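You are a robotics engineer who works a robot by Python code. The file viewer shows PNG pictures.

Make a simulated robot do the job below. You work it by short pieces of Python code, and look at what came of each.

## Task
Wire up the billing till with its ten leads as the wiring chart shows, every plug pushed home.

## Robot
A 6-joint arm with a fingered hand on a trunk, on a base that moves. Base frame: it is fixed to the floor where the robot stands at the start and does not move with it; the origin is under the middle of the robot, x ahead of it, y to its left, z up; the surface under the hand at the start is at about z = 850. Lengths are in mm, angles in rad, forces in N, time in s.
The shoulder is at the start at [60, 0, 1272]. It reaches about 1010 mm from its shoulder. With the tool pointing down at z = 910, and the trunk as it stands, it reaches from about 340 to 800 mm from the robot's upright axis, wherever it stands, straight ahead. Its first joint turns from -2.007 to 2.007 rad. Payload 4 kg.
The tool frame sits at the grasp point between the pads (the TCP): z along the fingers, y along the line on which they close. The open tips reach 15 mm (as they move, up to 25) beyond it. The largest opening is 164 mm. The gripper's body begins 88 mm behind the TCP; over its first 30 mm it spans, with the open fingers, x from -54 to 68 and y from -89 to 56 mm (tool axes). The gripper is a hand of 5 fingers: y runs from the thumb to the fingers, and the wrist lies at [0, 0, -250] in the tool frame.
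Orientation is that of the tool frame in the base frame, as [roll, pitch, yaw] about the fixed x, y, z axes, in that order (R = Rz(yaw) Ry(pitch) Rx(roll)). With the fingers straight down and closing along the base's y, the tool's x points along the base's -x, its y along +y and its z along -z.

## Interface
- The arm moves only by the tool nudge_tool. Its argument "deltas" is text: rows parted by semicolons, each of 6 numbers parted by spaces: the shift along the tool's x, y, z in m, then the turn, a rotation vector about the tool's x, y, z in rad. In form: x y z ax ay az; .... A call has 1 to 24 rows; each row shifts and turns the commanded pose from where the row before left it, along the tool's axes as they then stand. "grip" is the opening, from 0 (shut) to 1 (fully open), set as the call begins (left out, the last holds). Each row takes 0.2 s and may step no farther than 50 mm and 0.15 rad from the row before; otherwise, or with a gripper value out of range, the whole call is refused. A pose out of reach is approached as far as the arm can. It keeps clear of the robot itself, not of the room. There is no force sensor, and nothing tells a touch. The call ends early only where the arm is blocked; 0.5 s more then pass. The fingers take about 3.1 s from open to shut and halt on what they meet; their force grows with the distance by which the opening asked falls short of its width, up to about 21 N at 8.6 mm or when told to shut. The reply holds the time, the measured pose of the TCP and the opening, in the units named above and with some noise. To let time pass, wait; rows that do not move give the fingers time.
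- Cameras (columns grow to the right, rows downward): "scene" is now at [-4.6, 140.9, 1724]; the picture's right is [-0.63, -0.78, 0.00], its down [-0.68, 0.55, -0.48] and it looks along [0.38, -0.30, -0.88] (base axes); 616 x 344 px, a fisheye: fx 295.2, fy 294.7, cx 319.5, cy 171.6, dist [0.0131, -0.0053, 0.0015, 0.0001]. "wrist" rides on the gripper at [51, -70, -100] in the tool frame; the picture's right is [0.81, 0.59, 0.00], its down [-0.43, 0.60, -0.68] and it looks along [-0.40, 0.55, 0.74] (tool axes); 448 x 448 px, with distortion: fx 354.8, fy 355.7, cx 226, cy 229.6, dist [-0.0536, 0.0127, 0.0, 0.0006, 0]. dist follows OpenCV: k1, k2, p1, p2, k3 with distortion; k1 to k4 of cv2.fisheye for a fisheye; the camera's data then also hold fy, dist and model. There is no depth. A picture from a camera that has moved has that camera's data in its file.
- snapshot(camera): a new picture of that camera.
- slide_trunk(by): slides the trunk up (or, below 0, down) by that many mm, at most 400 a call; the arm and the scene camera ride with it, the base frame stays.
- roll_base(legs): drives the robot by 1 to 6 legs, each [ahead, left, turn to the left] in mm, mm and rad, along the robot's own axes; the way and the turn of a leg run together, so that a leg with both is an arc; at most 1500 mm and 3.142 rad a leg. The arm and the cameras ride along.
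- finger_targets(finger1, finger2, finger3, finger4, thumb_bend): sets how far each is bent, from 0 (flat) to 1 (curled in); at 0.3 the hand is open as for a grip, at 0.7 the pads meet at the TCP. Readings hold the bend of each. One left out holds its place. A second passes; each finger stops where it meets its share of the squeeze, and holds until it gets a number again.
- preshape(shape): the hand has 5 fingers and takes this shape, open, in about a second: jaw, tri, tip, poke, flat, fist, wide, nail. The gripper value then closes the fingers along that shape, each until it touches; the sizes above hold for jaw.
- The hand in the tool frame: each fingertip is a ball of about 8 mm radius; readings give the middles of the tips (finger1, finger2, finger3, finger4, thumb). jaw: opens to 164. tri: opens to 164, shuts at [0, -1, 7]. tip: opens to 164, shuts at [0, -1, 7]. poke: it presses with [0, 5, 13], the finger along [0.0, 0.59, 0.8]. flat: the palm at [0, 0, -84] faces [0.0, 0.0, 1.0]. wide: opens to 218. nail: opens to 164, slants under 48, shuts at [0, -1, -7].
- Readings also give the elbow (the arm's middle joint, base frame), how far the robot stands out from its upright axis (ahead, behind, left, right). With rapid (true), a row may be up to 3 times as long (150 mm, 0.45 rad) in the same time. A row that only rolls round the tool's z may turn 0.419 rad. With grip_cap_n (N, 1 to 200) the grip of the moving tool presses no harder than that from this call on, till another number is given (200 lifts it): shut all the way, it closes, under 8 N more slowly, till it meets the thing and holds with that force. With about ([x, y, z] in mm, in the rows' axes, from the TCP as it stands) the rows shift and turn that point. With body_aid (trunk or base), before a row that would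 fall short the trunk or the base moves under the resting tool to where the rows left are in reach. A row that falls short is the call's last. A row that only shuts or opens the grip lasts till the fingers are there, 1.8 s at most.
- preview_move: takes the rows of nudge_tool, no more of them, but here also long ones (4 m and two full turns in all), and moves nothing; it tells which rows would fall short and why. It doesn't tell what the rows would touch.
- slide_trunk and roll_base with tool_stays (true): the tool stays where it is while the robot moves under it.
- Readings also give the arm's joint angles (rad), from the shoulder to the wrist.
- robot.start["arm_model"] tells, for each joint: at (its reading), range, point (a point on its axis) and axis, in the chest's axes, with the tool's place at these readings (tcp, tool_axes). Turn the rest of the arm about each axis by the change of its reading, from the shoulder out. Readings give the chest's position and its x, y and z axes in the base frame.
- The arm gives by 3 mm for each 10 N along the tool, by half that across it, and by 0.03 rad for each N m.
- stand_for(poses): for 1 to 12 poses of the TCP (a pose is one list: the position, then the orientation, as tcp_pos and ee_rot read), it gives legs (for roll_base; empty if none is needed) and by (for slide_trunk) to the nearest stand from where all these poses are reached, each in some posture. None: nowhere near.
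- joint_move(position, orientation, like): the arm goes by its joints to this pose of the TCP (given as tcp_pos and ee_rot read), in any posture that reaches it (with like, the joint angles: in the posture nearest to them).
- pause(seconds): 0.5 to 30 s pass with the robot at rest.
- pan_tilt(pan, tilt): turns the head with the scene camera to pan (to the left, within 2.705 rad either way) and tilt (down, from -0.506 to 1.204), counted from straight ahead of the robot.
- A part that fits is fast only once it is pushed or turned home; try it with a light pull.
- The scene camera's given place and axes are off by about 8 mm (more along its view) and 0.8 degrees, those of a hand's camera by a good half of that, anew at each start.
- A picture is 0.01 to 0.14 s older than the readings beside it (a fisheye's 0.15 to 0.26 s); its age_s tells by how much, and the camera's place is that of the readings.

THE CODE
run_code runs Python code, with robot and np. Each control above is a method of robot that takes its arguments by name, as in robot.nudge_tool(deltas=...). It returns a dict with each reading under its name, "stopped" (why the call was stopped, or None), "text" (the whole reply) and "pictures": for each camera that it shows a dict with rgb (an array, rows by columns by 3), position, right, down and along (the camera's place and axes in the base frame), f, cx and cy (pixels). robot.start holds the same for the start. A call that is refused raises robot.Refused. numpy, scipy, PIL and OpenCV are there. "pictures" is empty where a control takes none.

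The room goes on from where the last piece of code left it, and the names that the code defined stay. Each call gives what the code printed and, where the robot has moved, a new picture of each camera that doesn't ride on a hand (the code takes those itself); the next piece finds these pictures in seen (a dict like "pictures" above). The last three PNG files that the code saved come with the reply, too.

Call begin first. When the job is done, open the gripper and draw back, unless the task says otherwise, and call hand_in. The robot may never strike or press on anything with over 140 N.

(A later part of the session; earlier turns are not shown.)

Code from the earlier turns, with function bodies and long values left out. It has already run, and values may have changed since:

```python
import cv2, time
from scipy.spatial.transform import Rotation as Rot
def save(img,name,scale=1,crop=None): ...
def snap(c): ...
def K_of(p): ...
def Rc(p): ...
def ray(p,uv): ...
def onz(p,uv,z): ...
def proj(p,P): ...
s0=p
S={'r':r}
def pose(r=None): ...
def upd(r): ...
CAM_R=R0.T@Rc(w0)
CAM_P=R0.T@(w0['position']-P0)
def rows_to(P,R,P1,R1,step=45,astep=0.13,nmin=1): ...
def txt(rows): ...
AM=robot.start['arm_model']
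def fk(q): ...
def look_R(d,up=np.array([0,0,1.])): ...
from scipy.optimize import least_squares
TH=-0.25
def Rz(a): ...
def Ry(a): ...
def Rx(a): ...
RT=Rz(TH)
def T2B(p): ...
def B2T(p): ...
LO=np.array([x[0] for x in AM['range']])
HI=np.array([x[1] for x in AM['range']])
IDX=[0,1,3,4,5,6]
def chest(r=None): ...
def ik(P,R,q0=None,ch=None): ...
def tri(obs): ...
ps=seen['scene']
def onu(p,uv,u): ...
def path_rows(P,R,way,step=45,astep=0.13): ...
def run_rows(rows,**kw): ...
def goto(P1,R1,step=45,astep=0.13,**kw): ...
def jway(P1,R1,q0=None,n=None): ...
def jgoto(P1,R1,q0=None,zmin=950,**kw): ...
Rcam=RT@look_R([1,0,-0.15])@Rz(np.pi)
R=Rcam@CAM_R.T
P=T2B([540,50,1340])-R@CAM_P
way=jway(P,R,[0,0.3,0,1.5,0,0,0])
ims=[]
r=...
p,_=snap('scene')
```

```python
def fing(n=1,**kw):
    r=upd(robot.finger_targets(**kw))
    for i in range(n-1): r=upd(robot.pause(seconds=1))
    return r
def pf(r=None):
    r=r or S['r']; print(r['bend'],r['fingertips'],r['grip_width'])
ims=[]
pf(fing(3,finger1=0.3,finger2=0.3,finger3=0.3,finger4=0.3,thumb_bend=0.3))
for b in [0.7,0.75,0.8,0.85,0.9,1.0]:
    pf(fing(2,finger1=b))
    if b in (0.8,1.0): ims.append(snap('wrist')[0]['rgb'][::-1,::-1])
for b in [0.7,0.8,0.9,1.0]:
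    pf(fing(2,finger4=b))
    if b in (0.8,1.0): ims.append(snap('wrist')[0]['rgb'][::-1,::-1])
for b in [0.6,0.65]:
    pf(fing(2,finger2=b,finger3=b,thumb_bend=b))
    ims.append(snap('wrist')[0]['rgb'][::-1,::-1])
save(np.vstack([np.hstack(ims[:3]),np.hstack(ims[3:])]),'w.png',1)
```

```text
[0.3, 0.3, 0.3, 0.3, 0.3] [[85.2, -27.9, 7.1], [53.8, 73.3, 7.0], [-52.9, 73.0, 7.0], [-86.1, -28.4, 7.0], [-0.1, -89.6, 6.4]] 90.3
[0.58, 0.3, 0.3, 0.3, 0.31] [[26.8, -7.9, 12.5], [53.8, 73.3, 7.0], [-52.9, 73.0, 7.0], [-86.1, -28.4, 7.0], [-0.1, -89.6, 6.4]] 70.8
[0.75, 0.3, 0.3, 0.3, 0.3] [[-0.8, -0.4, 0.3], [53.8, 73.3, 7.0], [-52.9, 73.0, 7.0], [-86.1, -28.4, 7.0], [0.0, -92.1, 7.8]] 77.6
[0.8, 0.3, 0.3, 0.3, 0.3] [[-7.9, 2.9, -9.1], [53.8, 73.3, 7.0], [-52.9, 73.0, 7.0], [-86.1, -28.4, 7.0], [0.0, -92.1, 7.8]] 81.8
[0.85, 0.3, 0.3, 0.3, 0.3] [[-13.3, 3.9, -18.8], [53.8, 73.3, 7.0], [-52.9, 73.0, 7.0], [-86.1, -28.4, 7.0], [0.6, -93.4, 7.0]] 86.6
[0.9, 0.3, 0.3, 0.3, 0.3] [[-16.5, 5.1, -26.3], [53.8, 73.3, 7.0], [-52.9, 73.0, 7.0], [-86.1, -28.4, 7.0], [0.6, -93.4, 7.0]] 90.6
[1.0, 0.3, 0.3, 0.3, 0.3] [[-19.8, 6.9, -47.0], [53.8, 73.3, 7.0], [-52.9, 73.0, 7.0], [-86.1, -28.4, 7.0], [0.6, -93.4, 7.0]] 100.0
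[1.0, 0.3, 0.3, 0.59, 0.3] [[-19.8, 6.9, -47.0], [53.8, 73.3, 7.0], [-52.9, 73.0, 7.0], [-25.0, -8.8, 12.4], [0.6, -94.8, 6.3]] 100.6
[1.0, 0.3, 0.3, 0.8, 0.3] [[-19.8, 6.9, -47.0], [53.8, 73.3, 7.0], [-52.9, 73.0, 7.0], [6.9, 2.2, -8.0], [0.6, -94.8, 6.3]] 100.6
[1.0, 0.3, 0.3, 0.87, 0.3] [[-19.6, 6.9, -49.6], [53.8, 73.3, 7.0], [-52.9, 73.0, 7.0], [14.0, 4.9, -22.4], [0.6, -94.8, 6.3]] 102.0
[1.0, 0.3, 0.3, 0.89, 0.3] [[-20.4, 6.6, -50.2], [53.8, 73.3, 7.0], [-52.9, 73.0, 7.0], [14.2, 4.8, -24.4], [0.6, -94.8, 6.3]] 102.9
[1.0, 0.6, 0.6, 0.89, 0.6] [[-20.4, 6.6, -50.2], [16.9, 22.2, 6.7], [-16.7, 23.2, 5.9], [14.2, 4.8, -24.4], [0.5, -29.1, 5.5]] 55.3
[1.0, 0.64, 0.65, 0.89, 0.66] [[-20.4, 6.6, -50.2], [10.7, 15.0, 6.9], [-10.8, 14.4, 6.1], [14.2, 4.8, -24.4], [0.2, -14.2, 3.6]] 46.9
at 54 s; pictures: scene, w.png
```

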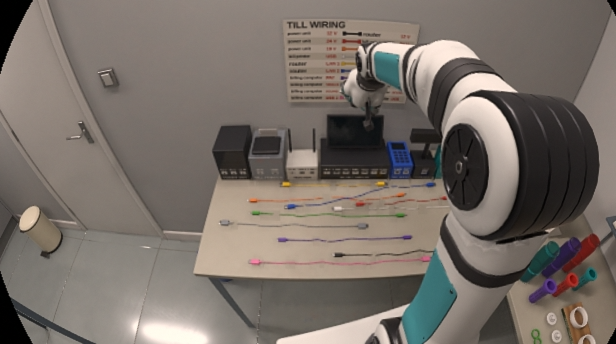

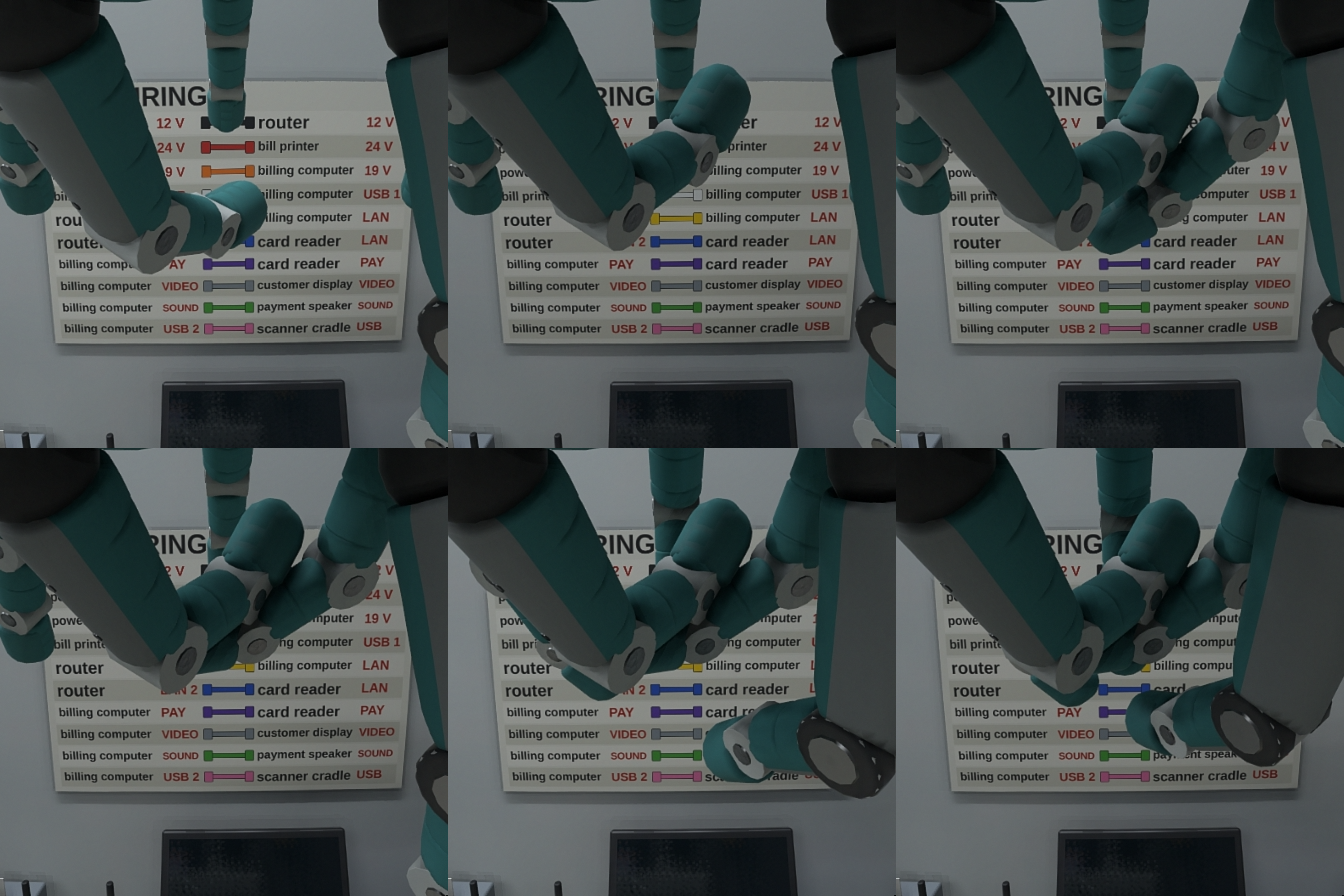

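```python
pf(fing(2,finger2=0.3,finger3=0.3,thumb_bend=0.1))
pf(fing(3,finger4=0.1))
pf(fing(4,finger1=0.0,thumb_bend=0))
def campose(pos,target,roll=np.pi):
    Rcam=RT@look_R(np.array(target,float)-np.array(pos,float))@Rz(roll); R=Rcam@CAM_R.T; P=T2B(pos)-R@CAM_P
    return P,R
def tipsT(P,R,r=None):
    r=r or S['r']; return B2T(P+np.array(r['fingertips'])@R.T)
for v in [500,300,100,-100,-300,-450]:
    P,R=campose([560,v,1060],[815,v,885]); q,e=ik(P,R)
    print(v,B2T(P),q,round(e,4)); 
print(tipsT(P,R))
```

```text
[1.0, 0.3, 0.3, 0.89, 0.31] [[-20.4, 6.6, -50.2], [52.8, 72.7, 7.6], [-52.1, 72.2, 7.1], [14.2, 4.8, -24.4], [-0.4, -114.3, -8.1]] 115.1
[1.0, 0.3, 0.3, 0.28, 0.14] [[-19.9, 7.6, -47.7], [52.8, 72.7, 7.6], [-52.7, 72.7, 6.9], [-89.5, -27.8, 4.8], [-0.5, -119.8, -12.5]] 118.0
[0.17, 0.3, 0.3, 0.1, 0.0] [[101.6, -32.8, -2.4], [52.8, 72.7, 7.6], [-52.7, 72.7, 6.9], [-108.0, -34.5, -7.9], [0.4, -118.8, -13.2]] 118.1
500 [665.767 500.687 981.758] [-0.471  1.235  0.     0.743 -0.174  0.997  0.173] 0.0
300 [665.767 300.687 981.758] [-0.226  0.867  0.     1.443 -0.168  0.634 -0.029] 0.0
100 [665.767 100.687 981.758] [ 0.099  0.731  0.     1.704 -0.064  0.483 -0.426] 0.0
-100 [665.767 -99.313 981.758] [ 0.458  0.743  0.     1.681  0.105  0.499 -0.926] 0.0
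-300 [ 665.767 -299.313  981.758] [ 0.772  0.907  0.     1.37   0.185  0.678 -1.286] 0.0
-450 [ 665.767 -449.313  981.758] [ 0.953  1.183  0.     0.844  0.183  0.951 -1.428] 0.0
[[ 580.992 -386.587  964.928]
 [ 694.309 -363.787  980.766]
 [ 754.824 -449.008  995.138]
 [ 698.96  -556.91   997.175]
 [ 569.101 -519.058  972.891]]
at 64 s; pictures: scene
```

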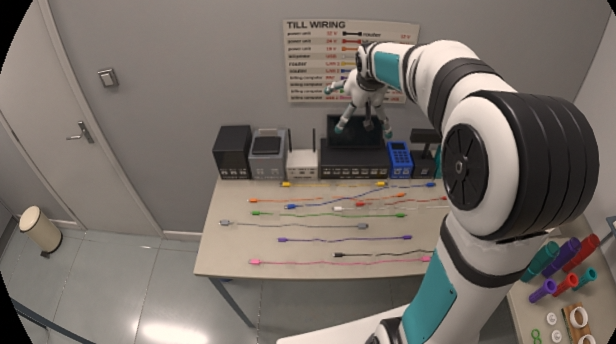

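```python
SV={}
def wsnap():
    r=upd(robot.pause(seconds=0.5)); p,_=snap('wrist'); p['tool']=pose(r); p['q']=r['joint angles']; p['tips']=r['fingertips']; p['chest']=chest(r); return p
def up(p): return p['rgb'][::-1,::-1].copy()
for v in [100,300,500]:
    P,R=campose([565,v,1050],[815,v,885]); goto(P,R); SV[v]=wsnap(); print(S['err'])
    save(up(SV[v]),'w%d.png'%v,3,(0,70,448,400))
```

```text
(array([ 0.409, -1.919, -2.283]), array([-0.005,  0.006,  0.   ]))
(array([-0.127,  1.471,  0.817]), array([-0.   , -0.004, -0.005]))
(array([-0.224, -0.496,  0.317]), array([-0.004,  0.004, -0.006]))
at 71 s; pictures: scene, w100.png, w300.png, w500.png
```

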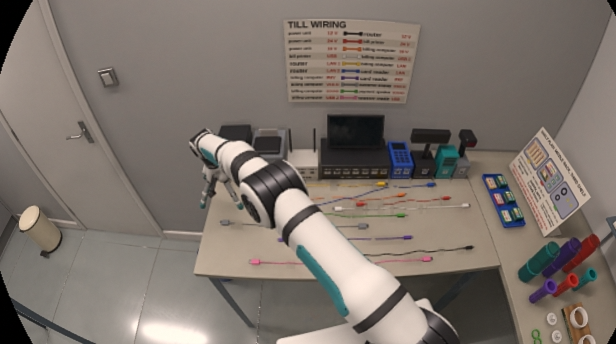

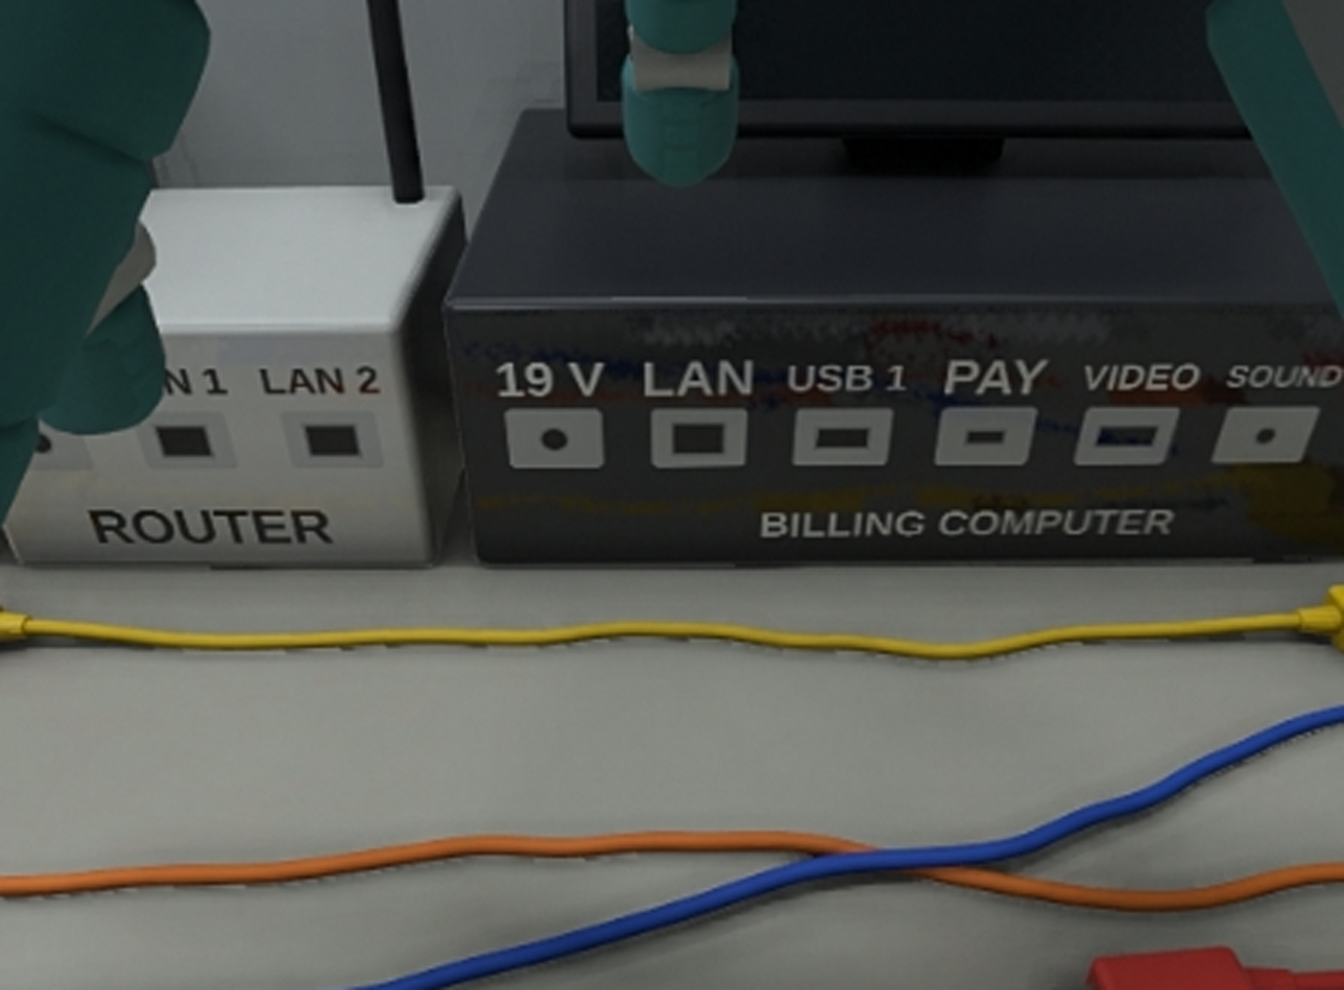

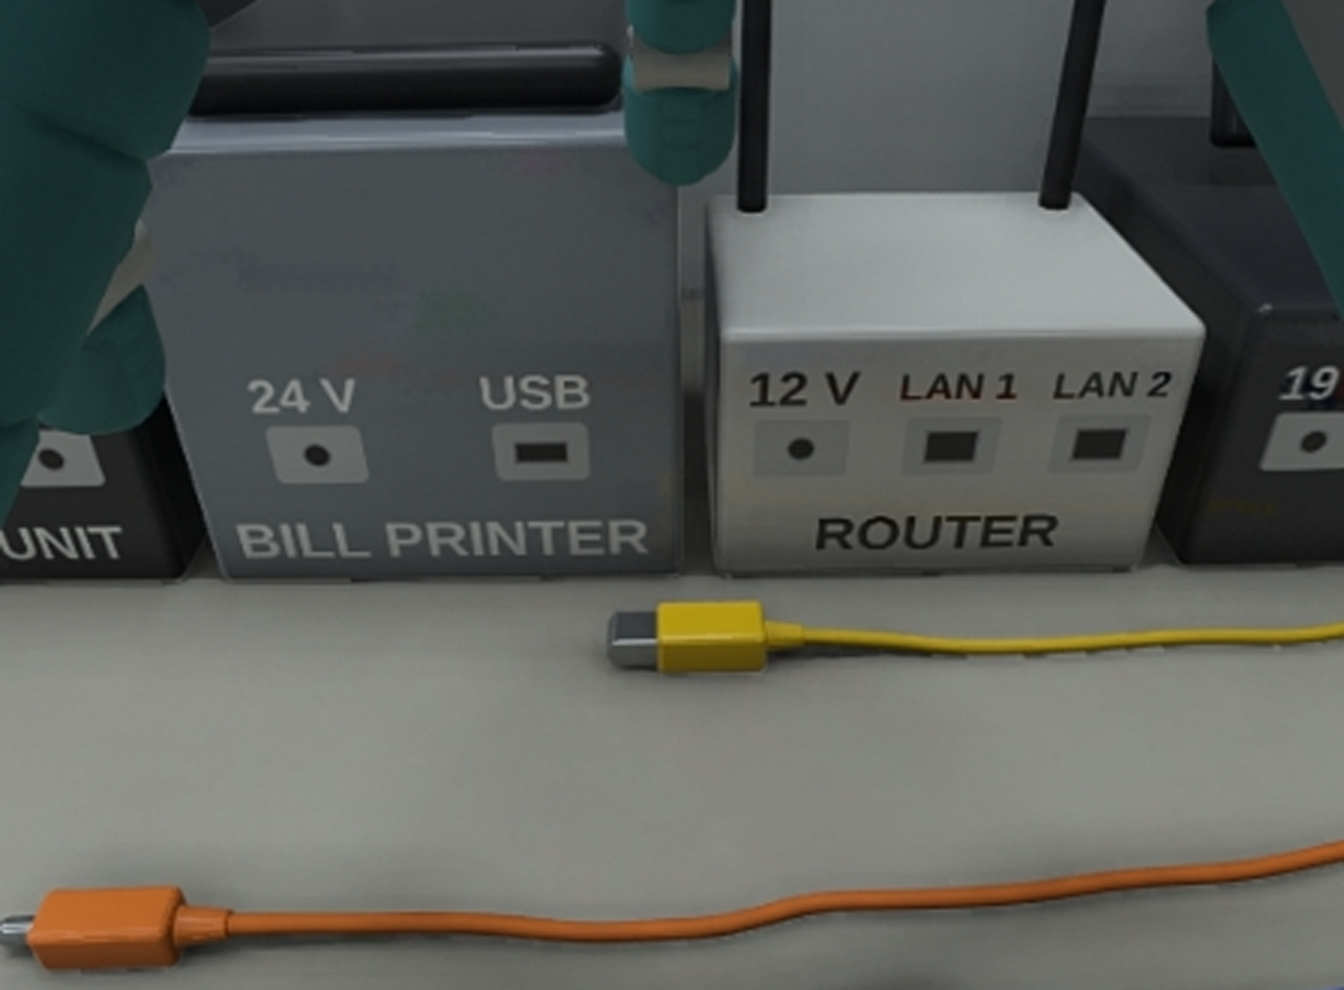

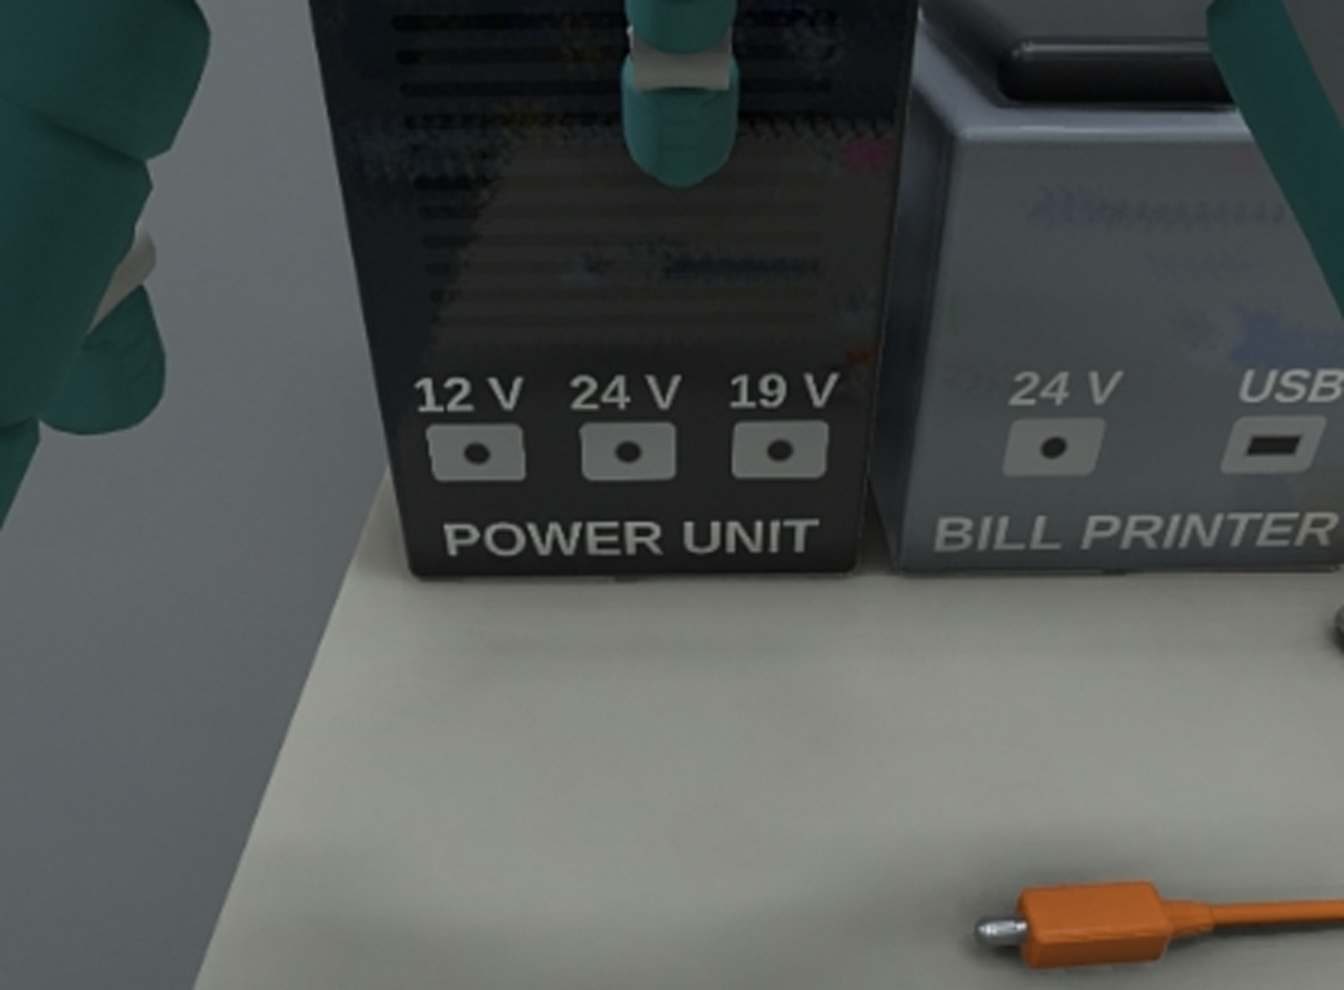

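```python
for v in [-50,-250,-420]:
    P,R=campose([565,v,1050],[815,v,885]); goto(P,R); SV[v]=wsnap(); print(S['err'])
    save(up(SV[v]),'w%d.png'%v,3,(0,70,448,400))
```

```text
(array([ 2.575, -3.082,  2.817]), array([ 0.002, -0.001, -0.002]))
(array([-0.074, -0.061,  0.217]), array([-0.004,  0.003, -0.003]))
(array([ 0.105, -0.929,  0.117]), array([0.007, 0.001, 0.002]))
at 79 s; pictures: scene, w-50.png, w-250.png, w-420.png
```

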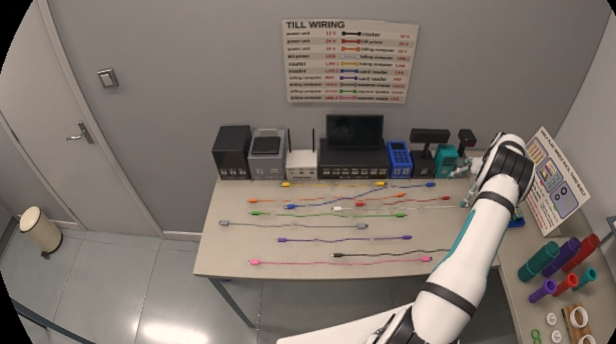

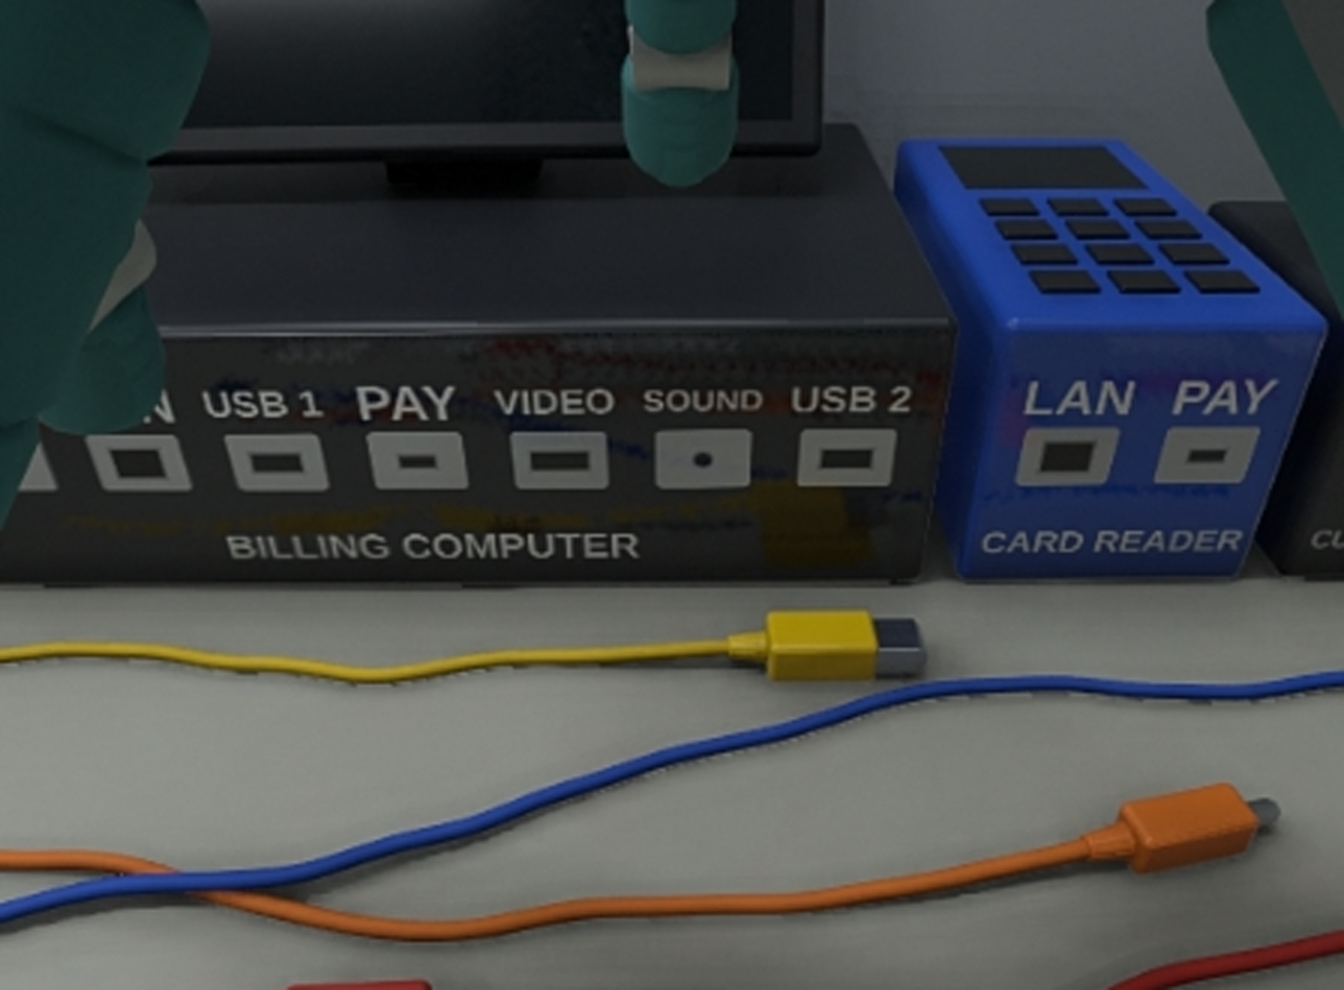

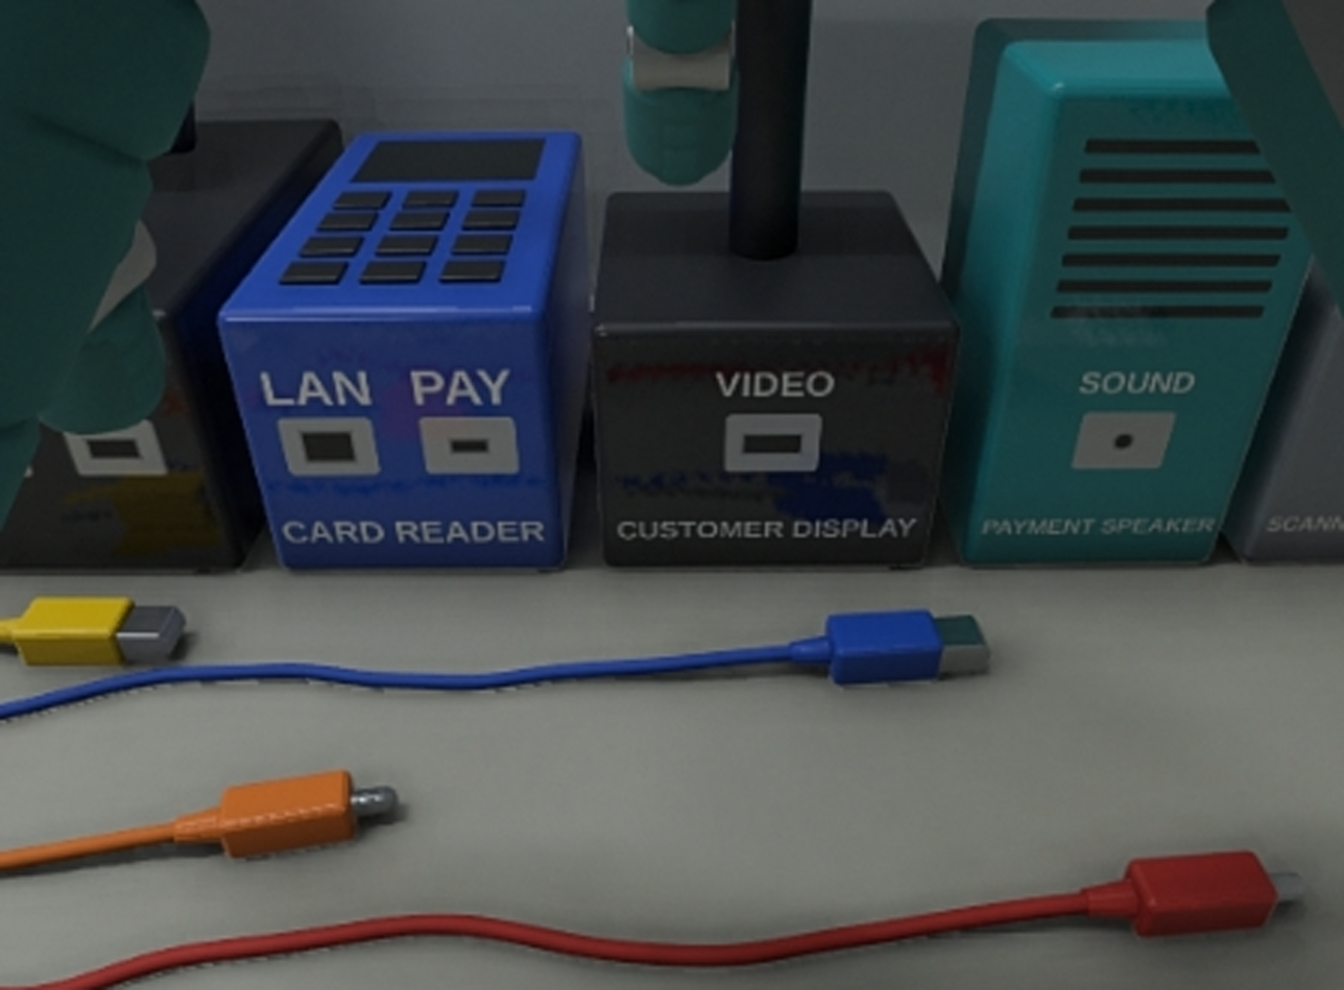

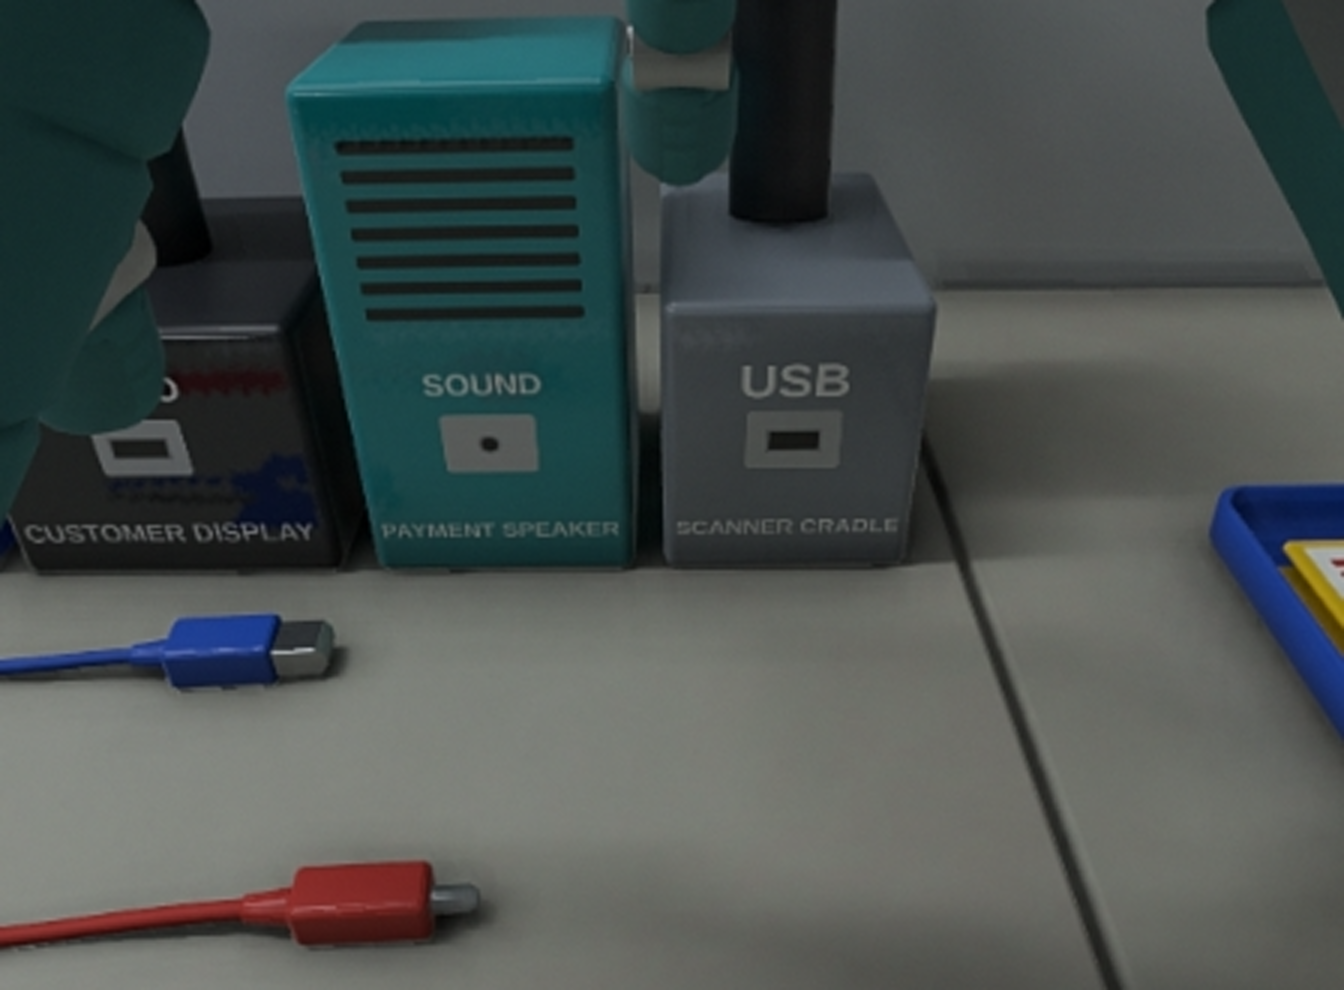

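```python
P,R=campose([520,100,1120],[600,100,850]); goto(P,R); print(B2T(P),RT.T@R[:,2])
pf(fing(3,finger1=0,thumb_bend=0,finger3=0.1,finger2=0.64,finger4=0.64))
pf(fing(2,finger2=0.65,finger4=0.65))
pA=wsnap(); save(up(pA),'a.png',3)
```

```text
[552.879 100.687 992.613] [-0.44   0.003 -0.898]
[0.0, 0.64, 0.1, 0.64, 0.01] [[111.8, -36.6, -10.9], [12.0, 17.2, 6.8], [-67.9, 90.9, -8.0], [-19.6, -5.7, 6.9], [0.4, -118.8, -13.2]] 123.8
[0.0, 0.65, 0.1, 0.65, 0.01] [[111.8, -36.6, -10.9], [11.8, 14.9, 6.8], [-67.9, 90.9, -8.0], [-17.0, -6.0, 7.4], [0.4, -118.8, -13.2]] 123.8
at 88 s; pictures: scene, a.png
```

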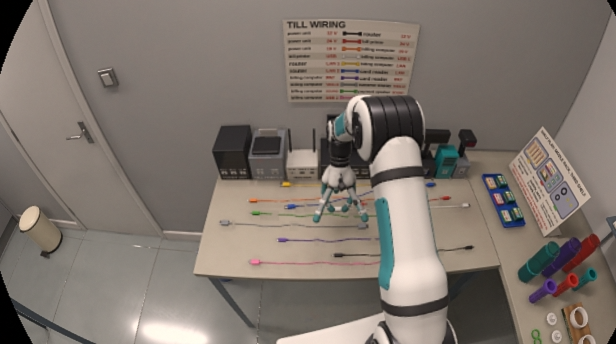

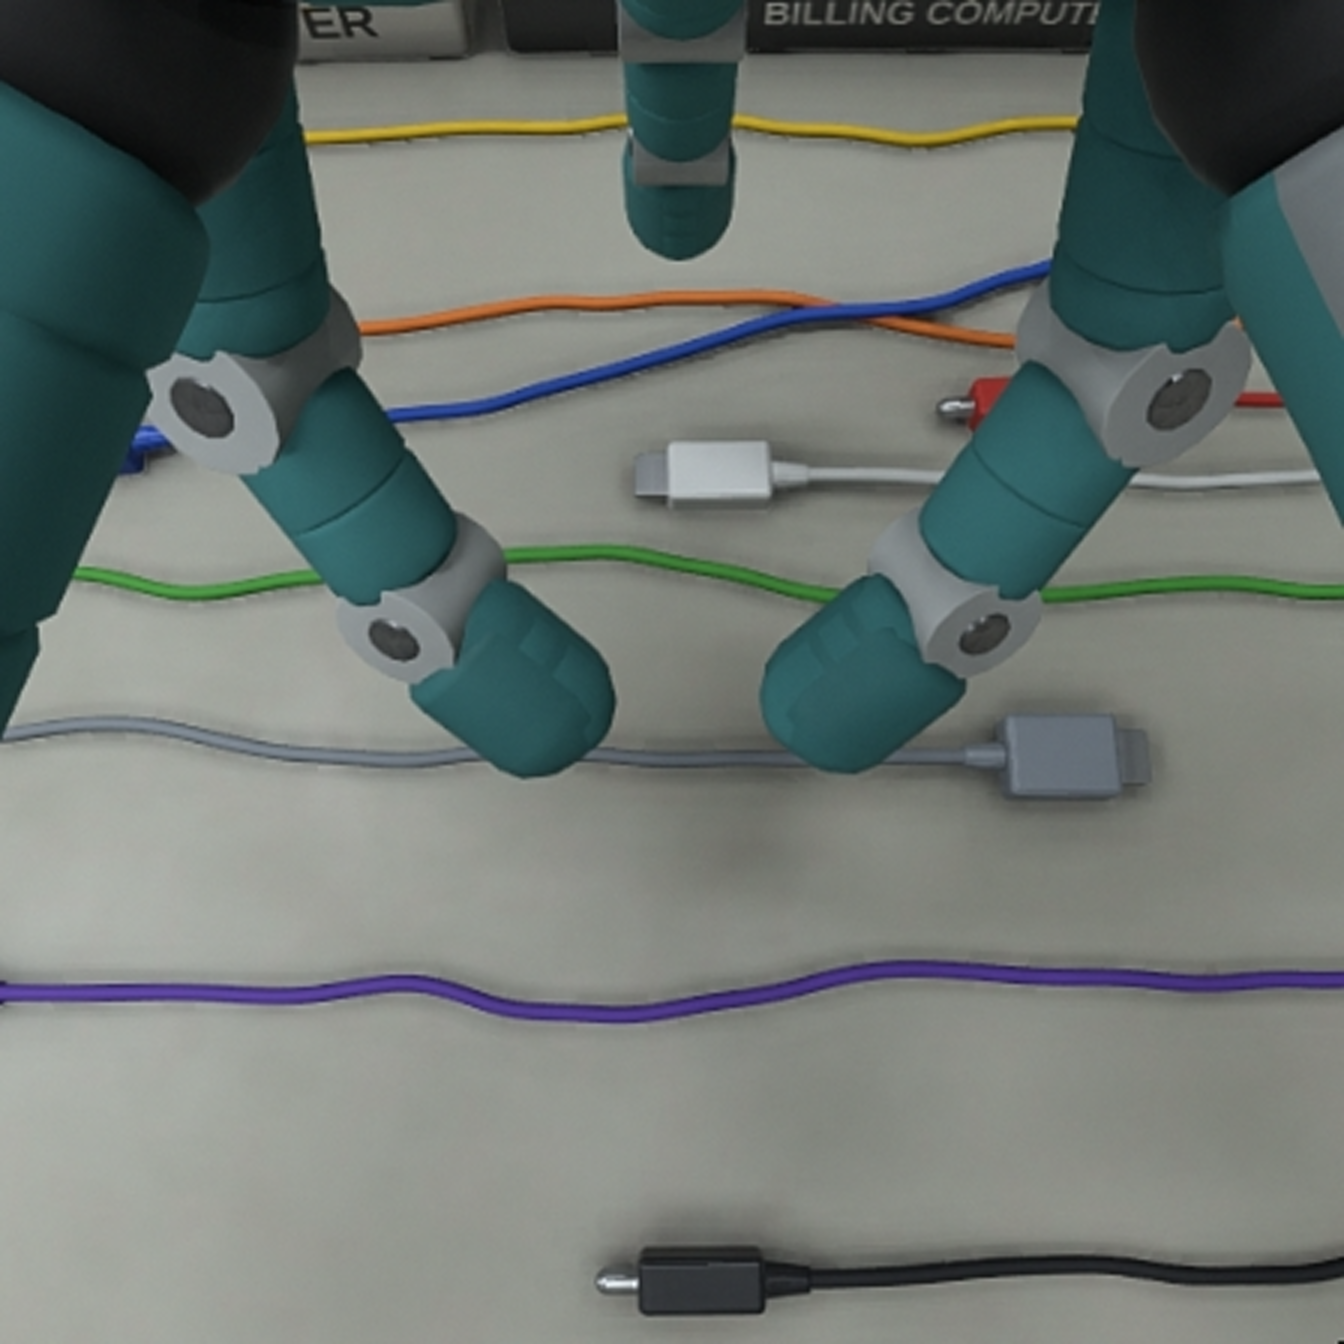

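```python
def unflip(x,y,s=3,x0=0,y0=0): # pixel in the enlarged, flipped picture -> raw pixel
    return np.array([447-((x+0.5)/s-0.5+x0),447-((y+0.5)/s-0.5+y0)])
def toolcam(p,cp=None,cR=None):
    cp=CAM_P if cp is None else cp; cR=CAM_R if cR is None else cR
    q=dict(p); q['position']=cp; q['right'],q['down'],q['along']=cR.T; return q
CAM_P=np.array([51.,-70,-100])
tc=toolcam(pA)
def onplane(p,uv,n,d):
    r_=ray(p,uv)[0]; o=np.array(p['position']); return o+r_*(d-n@o)/(n@r_)
for az,pts in [(198,[(1180,400),(985,633)]),(54,[(202,407),(394,638)])]:
    e=np.array([np.cos(np.radians(az)),np.sin(np.radians(az)),0]); n=np.array([-e[1],e[0],0]); n*=np.sign(n@CAM_P)
    for hw in [8,10]:
        for pt in pts:
            X=onplane(tc,unflip(*pt),n,hw); print(az,hw,X@e,X[2],np.linalg.norm(X-CAM_P))
for t in pA['tips']:
    uv=proj(tc,t); print((447-uv+0.5)*3-0.5)
```

```text
198 8 56.188381377789916 -35.457935797273265 128.80348327076996
198 8 39.96509466291293 -4.409287282025133 138.31265813682418
198 10 53.953568989195816 -37.194482142526695 125.33794152070739
198 10 38.16678038761482 -6.981217772025758 134.59126583311098
54 8 48.12910478635153 -36.01531393878447 123.38011748023004
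54 8 31.550065018156328 -6.205790747734795 133.12085768837323
54 10 46.11893307761051 -37.735220624953314 120.06366315252536
54 10 29.985537464335383 -8.726976636848207 129.54257251889197
[-509.901 1788.561]
[522.735 689.353]
[668.769 210.781]
[791.276 692.245]
[1878.553 1811.953]
at 88 s; pictures: none, as the robot has not moved
```

```python
P,R=campose([520,100,1180],[600,100,850]); goto(P,R)
ims=[]
for sh in ['poke','jaw','fist','jaw','flat']:
    upd(robot.preshape(shape=sh)); p=wsnap(); print(sh); pf()
    if sh!='jaw': ims.append(up(p))
save(np.hstack(ims),'a.png',1.3)
```

```text
poke
[0.76, 0.76, 0.76, 0.75, 0.84] [[25.9, -8.3, -32.1], [16.9, 22.3, -32.9], [-16.1, 22.1, -31.4], [-26.4, -8.1, -31.0], [0.0, 0.7, 7.1]] 0.0
jaw
[0.3, 0.3, 0.3, 0.3, 0.3] [[85.3, -28.2, 5.8], [52.4, 72.7, 7.1], [-52.8, 72.8, 6.6], [-84.9, -26.0, 7.3], [0.1, -89.4, 6.3]] 162.8
fist
[0.74, 0.79, 0.8, 0.76, 0.97] [[8.3, -13.8, -10.7], [2.9, -6.2, -10.7], [-5.8, -9.7, -10.7], [-1.5, -19.8, -12.3], [0.3, 11.9, -25.5]] 0.0
jaw
[0.3, 0.3, 0.3, 0.3, 0.31] [[85.3, -27.4, 6.8], [53.2, 72.2, 7.5], [-53.9, 73.1, 7.3], [-85.9, -28.3, 5.7], [-0.3, -90.6, 6.9]] 162.7
flat
[0.57, 0.57, 0.58, 0.57, 0.77] [[25.7, -3.6, 15.3], [14.7, 20.7, 15.4], [-13.5, 22.3, 15.2], [-26.3, -1.7, 14.8], [-0.1, 24.8, -9.4]] 0.0
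at 97 s; pictures: scene, a.png
```

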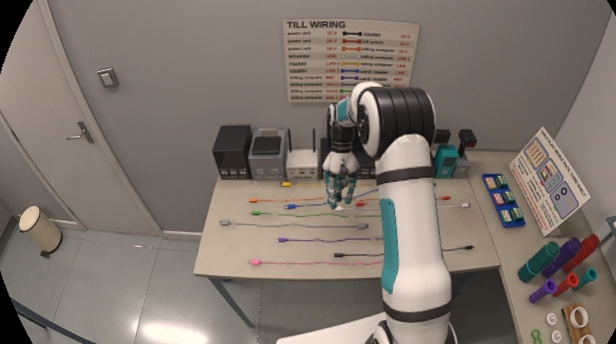

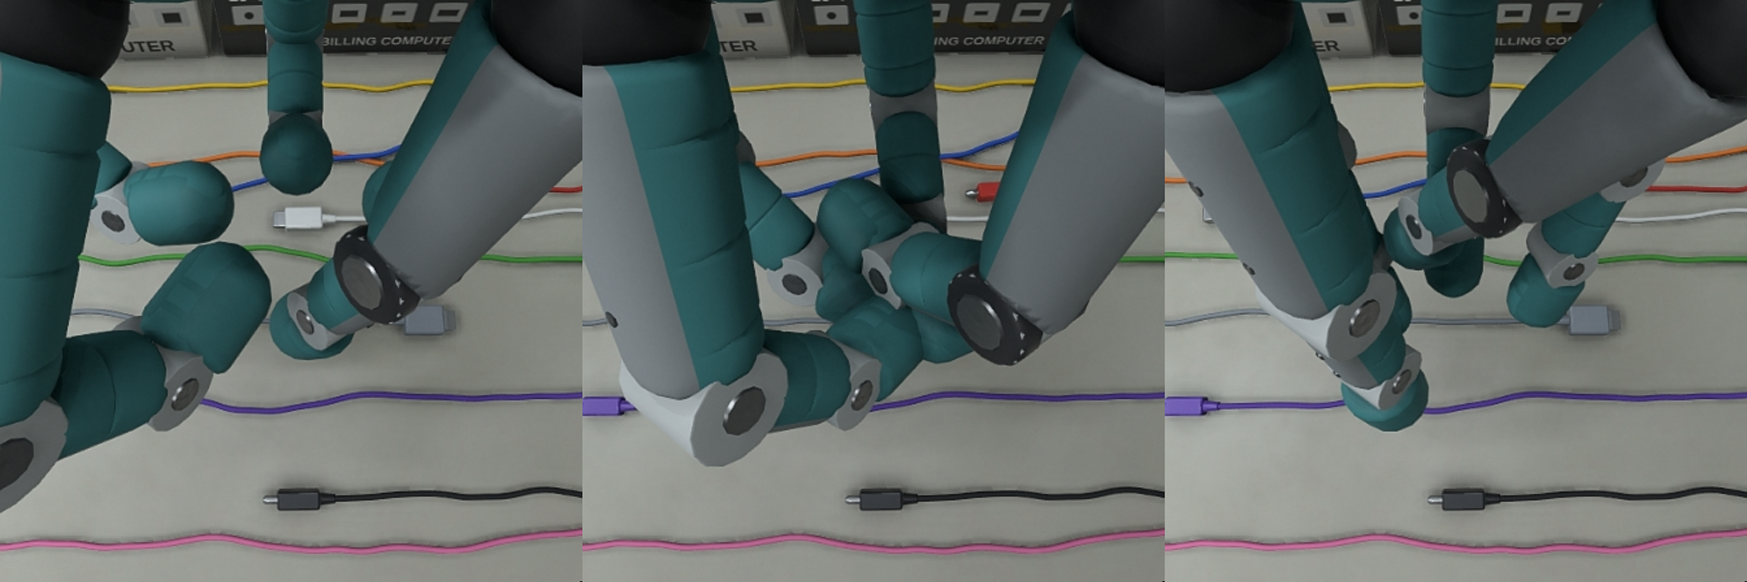

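```python
upd(robot.preshape(shape='wide'))
clicks={500:{'P12':(477,453),'P24':(628,452),'P19':(779,450),'B24':(1053,447),'BUSB':(1273,445)},
300:{'P19':(51,457),'B24':(316,455),'BUSB':(541,452),'R12':(801,448),'RL1':(950,446),'RL2':(1099,444),'C19':(1314,440)},
100:{'RL1':(185,441),'RL2':(331,440),'C19':(553,439),'CLAN':(698,438),'CU1':(842,437),'CPAY':(985,436),'CVID':(1127,436),'CSND':(1265,435)},
-50:{'CLAN':(137,463),'CU1':(277,462),'CPAY':(417,461),'CVID':(560,461),'CSND':(702,459),'CU2':(845,458),'KLAN':(1067,457),'KPAY':(1207,456)},
-250:{'CU2':(114,448),'KLAN':(327,447),'KPAY':(469,446),'DVID':(772,443),'SSND':(1123,441)},
-420:{'DVID':(141,448),'SSND':(489,443),'NUSB':(793,440)}}
names=['P12','P24','P19','B24','BUSB','R12','RL1','RL2','C19','CLAN','CU1','CPAY','CVID','CSND','CU2','KLAN','KPAY','DVID','SSND','NUSB']
for n in names:
    obs=[(SV[v],unflip(*c[n],3,0,70)) for v,c in clicks.items() if n in c]
    print(n, B2T(tri(obs)) if len(obs)>1 else None, [onu(p,uv,812)[1:].round(1).tolist() for p,uv in obs])
for v,p in SV.items():
    P,R=p['tool']; print(R.T@(p['position']-P), Rot.from_matrix((R@CAM_R).T@Rc(p)).as_rotvec()*1000)
```

```text
P12 None [[552.0, 886.0]]
P24 None [[509.9, 886.3]]
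P19 [799.341 469.491 894.202] [[467.9, 886.9], [478.9, 884.5]]
B24 [799.275 396.498 894.832] [[391.2, 887.8], [401.9, 884.9]]
BUSB [799.744 336.23  895.132] [[328.1, 888.4], [338.1, 885.6]]
R12 None [[265.2, 886.5]]
RL1 [800.863 226.711 893.122] [[223.3, 887.0], [233.1, 884.5]]
RL2 [799.84  186.771 894.32 ] [[181.1, 887.4], [191.6, 885.2]]
C19 [799.453 127.92  895.445] [[119.1, 888.5], [129.6, 886.0]]
CLAN [799.781  89.912 894.269] [[89.5, 886.6], [97.6, 885.5]]
CU1 [800.416  51.966 894.393] [[49.7, 887.2], [57.3, 886.0]]
CPAY [800.124  14.232 895.133] [[10.1, 887.9], [17.8, 886.5]]
CVID [799.958 -23.666 895.469] [[-29.8, 888.2], [-22.1, 886.6]]
CSND [799.992 -60.996 896.139] [[-69.0, 888.9], [-61.4, 887.5]]
CU2 [801.983 -99.04  893.78 ] [[-100.9, 887.9], [-92.4, 886.1]]
KLAN [ 800.897 -157.856  895.026] [[-162.7, 888.4], [-153.4, 886.7]]
KPAY [ 801.308 -195.836  895.188] [[-202.1, 888.9], [-193.4, 887.1]]
DVID [ 802.965 -276.613  893.804] [[-277.7, 888.4], [-271.0, 887.2]]
SSND [ 802.542 -371.332  895.201] [[-376.2, 889.4], [-369.4, 888.6]]
NUSB None [[-453.3, 889.3]]
[ 49.336 -68.501 -99.77 ] [0.676 2.47  0.12 ]
[  51.044  -69.626 -100.501] [-1.493  4.006  1.073]
[  49.026  -67.951 -100.502] [-0.483  2.2    0.01 ]
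[ 49.296 -68.106 -99.932] [-0.259  4.496 -1.843]
[  50.904  -67.613 -100.895] [-0.533  4.953 -0.829]
[ 50.946 -67.302 -99.173] [-1.057  3.133  0.353]
at 98 s; pictures: scene
```

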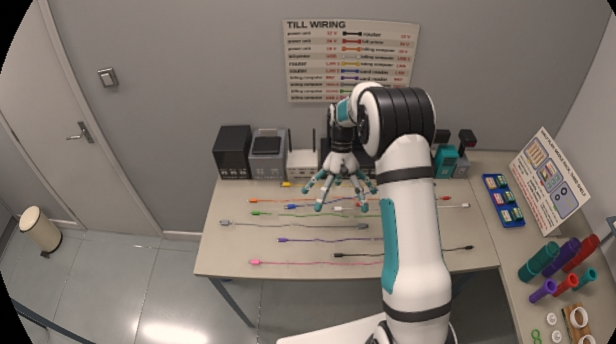

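```python
L=[];t0=time.time()
for i in range(10):
    r=upd(robot.pause(seconds=0.5)); p,r2=snap('wrist')
    L.append(np.r_[r['tcp_pos'],np.array(r['ee_rot'])*1000,p['position'],np.array(p['along'])*1000,np.array(r['joint angles'])[IDX]*1000,r['chest position']])
L=np.array(L); print(time.time()-t0); print(L-L[0]); print(r2.keys(), r['tcp_pos'], r['ee_rot'], p['position'], p['along'])
```

```text
20.48805332183838
[[0.  0.  0.  0.  0.  0.  0.  0.  0.  0.  0.  0.  0.  0.  0.  0.  0.  0.
  0.  0.  0. ]
 [0.  0.  0.  0.  0.  0.  0.  0.  0.  0.  0.1 0.  0.  0.  0.  0.  0.  0.
  0.  0.  0. ]
 [0.  0.  0.  0.  0.  0.  0.  0.  0.  0.  0.1 0.  0.  0.  0.  0.  0.  0.
  0.  0.  0. ]
 [0.  0.  0.  0.  0.  0.  0.  0.  0.  0.  0.1 0.1 0.  0.  0.  0.  0.  0.
  0.  0.  0. ]
 [0.  0.  0.  0.  0.  0.  0.  0.  0.  0.  0.1 0.  0.  0.  0.  0.  0.  0.
  0.  0.  0. ]
 [0.  0.  0.  0.  0.  0.  0.  0.  0.  0.  0.1 0.  0.  0.  0.  0.  0.  0.
  0.  0.  0. ]
 [0.  0.  0.  0.  0.  0.  0.  0.  0.  0.  0.1 0.  0.  0.  0.  0.  0.  0.
  0.  0.  0. ]
 [0.  0.  0.  0.  0.  0.  0.  0.  0.  0.  0.1 0.  0.  0.  0.  0.  0.  0.
  0.  0.  0. ]
 [0.  0.  0.  0.  0.  0.  0.  0.  0.  0.  0.1 0.1 0.  0.  0.  0.  0.  0.
  0.  0.  0. ]
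 [0.  0.  0.  0.  0.  0.  0.  0.  0.  0.  0.1 0.  0.  0.  0.  0.  0.  0.
  0.  0.  0. ]]
dict_keys(['stopped', 'text', 'taken', 'pictures']) [552.5, -37.4, 1051.3] [-2.727, -0.289, 1.883] [ 527.7  -31.7 1180.4] [ 0.234 -0.056 -0.971]
at 104 s; pictures: scene
```

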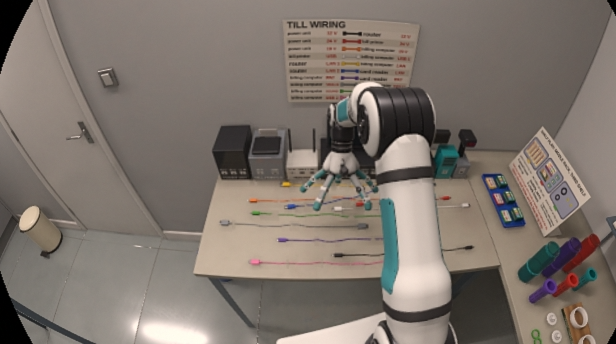

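```python
def m(v,x,y,u=801): return onu(SV[v],unflip(x,y,3,0,70),u)[1:].round(0)
print('power',m(500,410,575),m(500,858,572),m(500,312,0))
print('printer',m(300,225,577),m(300,680,572),m(300,680,140),m(500,955,138))
print('router',m(300,718,572),m(300,1140,570),m(300,722,333),m(300,1203,326))
print('computer',m(100,478,562),m(100,445,302),m(-50,920,580),m(-50,953,320))
print('card',m(-250,280,568),m(-250,565,568),m(-250,222,315),m(-250,540,312))
print('display',m(-250,603,566),m(-250,925,565),m(-250,596,328),m(-250,958,325))
print('speaker',m(-420,378,570),m(-420,635,568),m(-420,288,90),m(-420,615,85))
print('scanner',m(-420,665,567),m(-420,905,565),m(-420,665,305),m(-420,935,303))
sc=seen['scene']; save(sc,'s.png',5,(190,100,560,290))
for v,p in SV.items():
    cp,cR=p['chest'];T=fk(p['q']);P=cp+cR@T[:3,3];R=cR@T[:3,:3]
    print(R.T@(p['position']-P), Rot.from_matrix((R@CAM_R).T@Rc(p)).as_rotvec()*1000)
```

```text
power [573. 851.] [444. 852.] [ 574. 1008.]
printer [433. 849.] [299. 851.] [299. 977.] [435. 978.]
router [288. 851.] [164. 851.] [289. 928.] [167. 930.]
computer [152. 851.] [152. 933.] [-124.  853.] [-121.  936.]
card [-137.  852.] [-219.  852.] [-138.  933.] [-217.  934.]
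display [-230.  853.] [-323.  854.] [-231.  930.] [-321.  931.]
speaker [-335.  852.] [-409.  853.] [-336.  988.] [-408.  988.]
scanner [-418.  853.] [-486.  854.] [-418.  936.] [-484.  936.]
[ 49.844 -67.972 -99.737] [-1.485  4.024 -1.068]
[ 49.846 -69.498 -99.298] [ 1.28   4.346 -0.629]
[ 48.244 -68.428 -99.126] [-0.14   4.192  0.471]
[ 50.92  -67.609 -98.848] [ 0.02   4.03  -0.665]
[ 51.306 -66.477 -99.616] [-1.392  4.13   0.021]
[ 51.083 -67.312 -98.806] [-1.121  4.36  -0.303]
at 104 s; pictures: s.png
```

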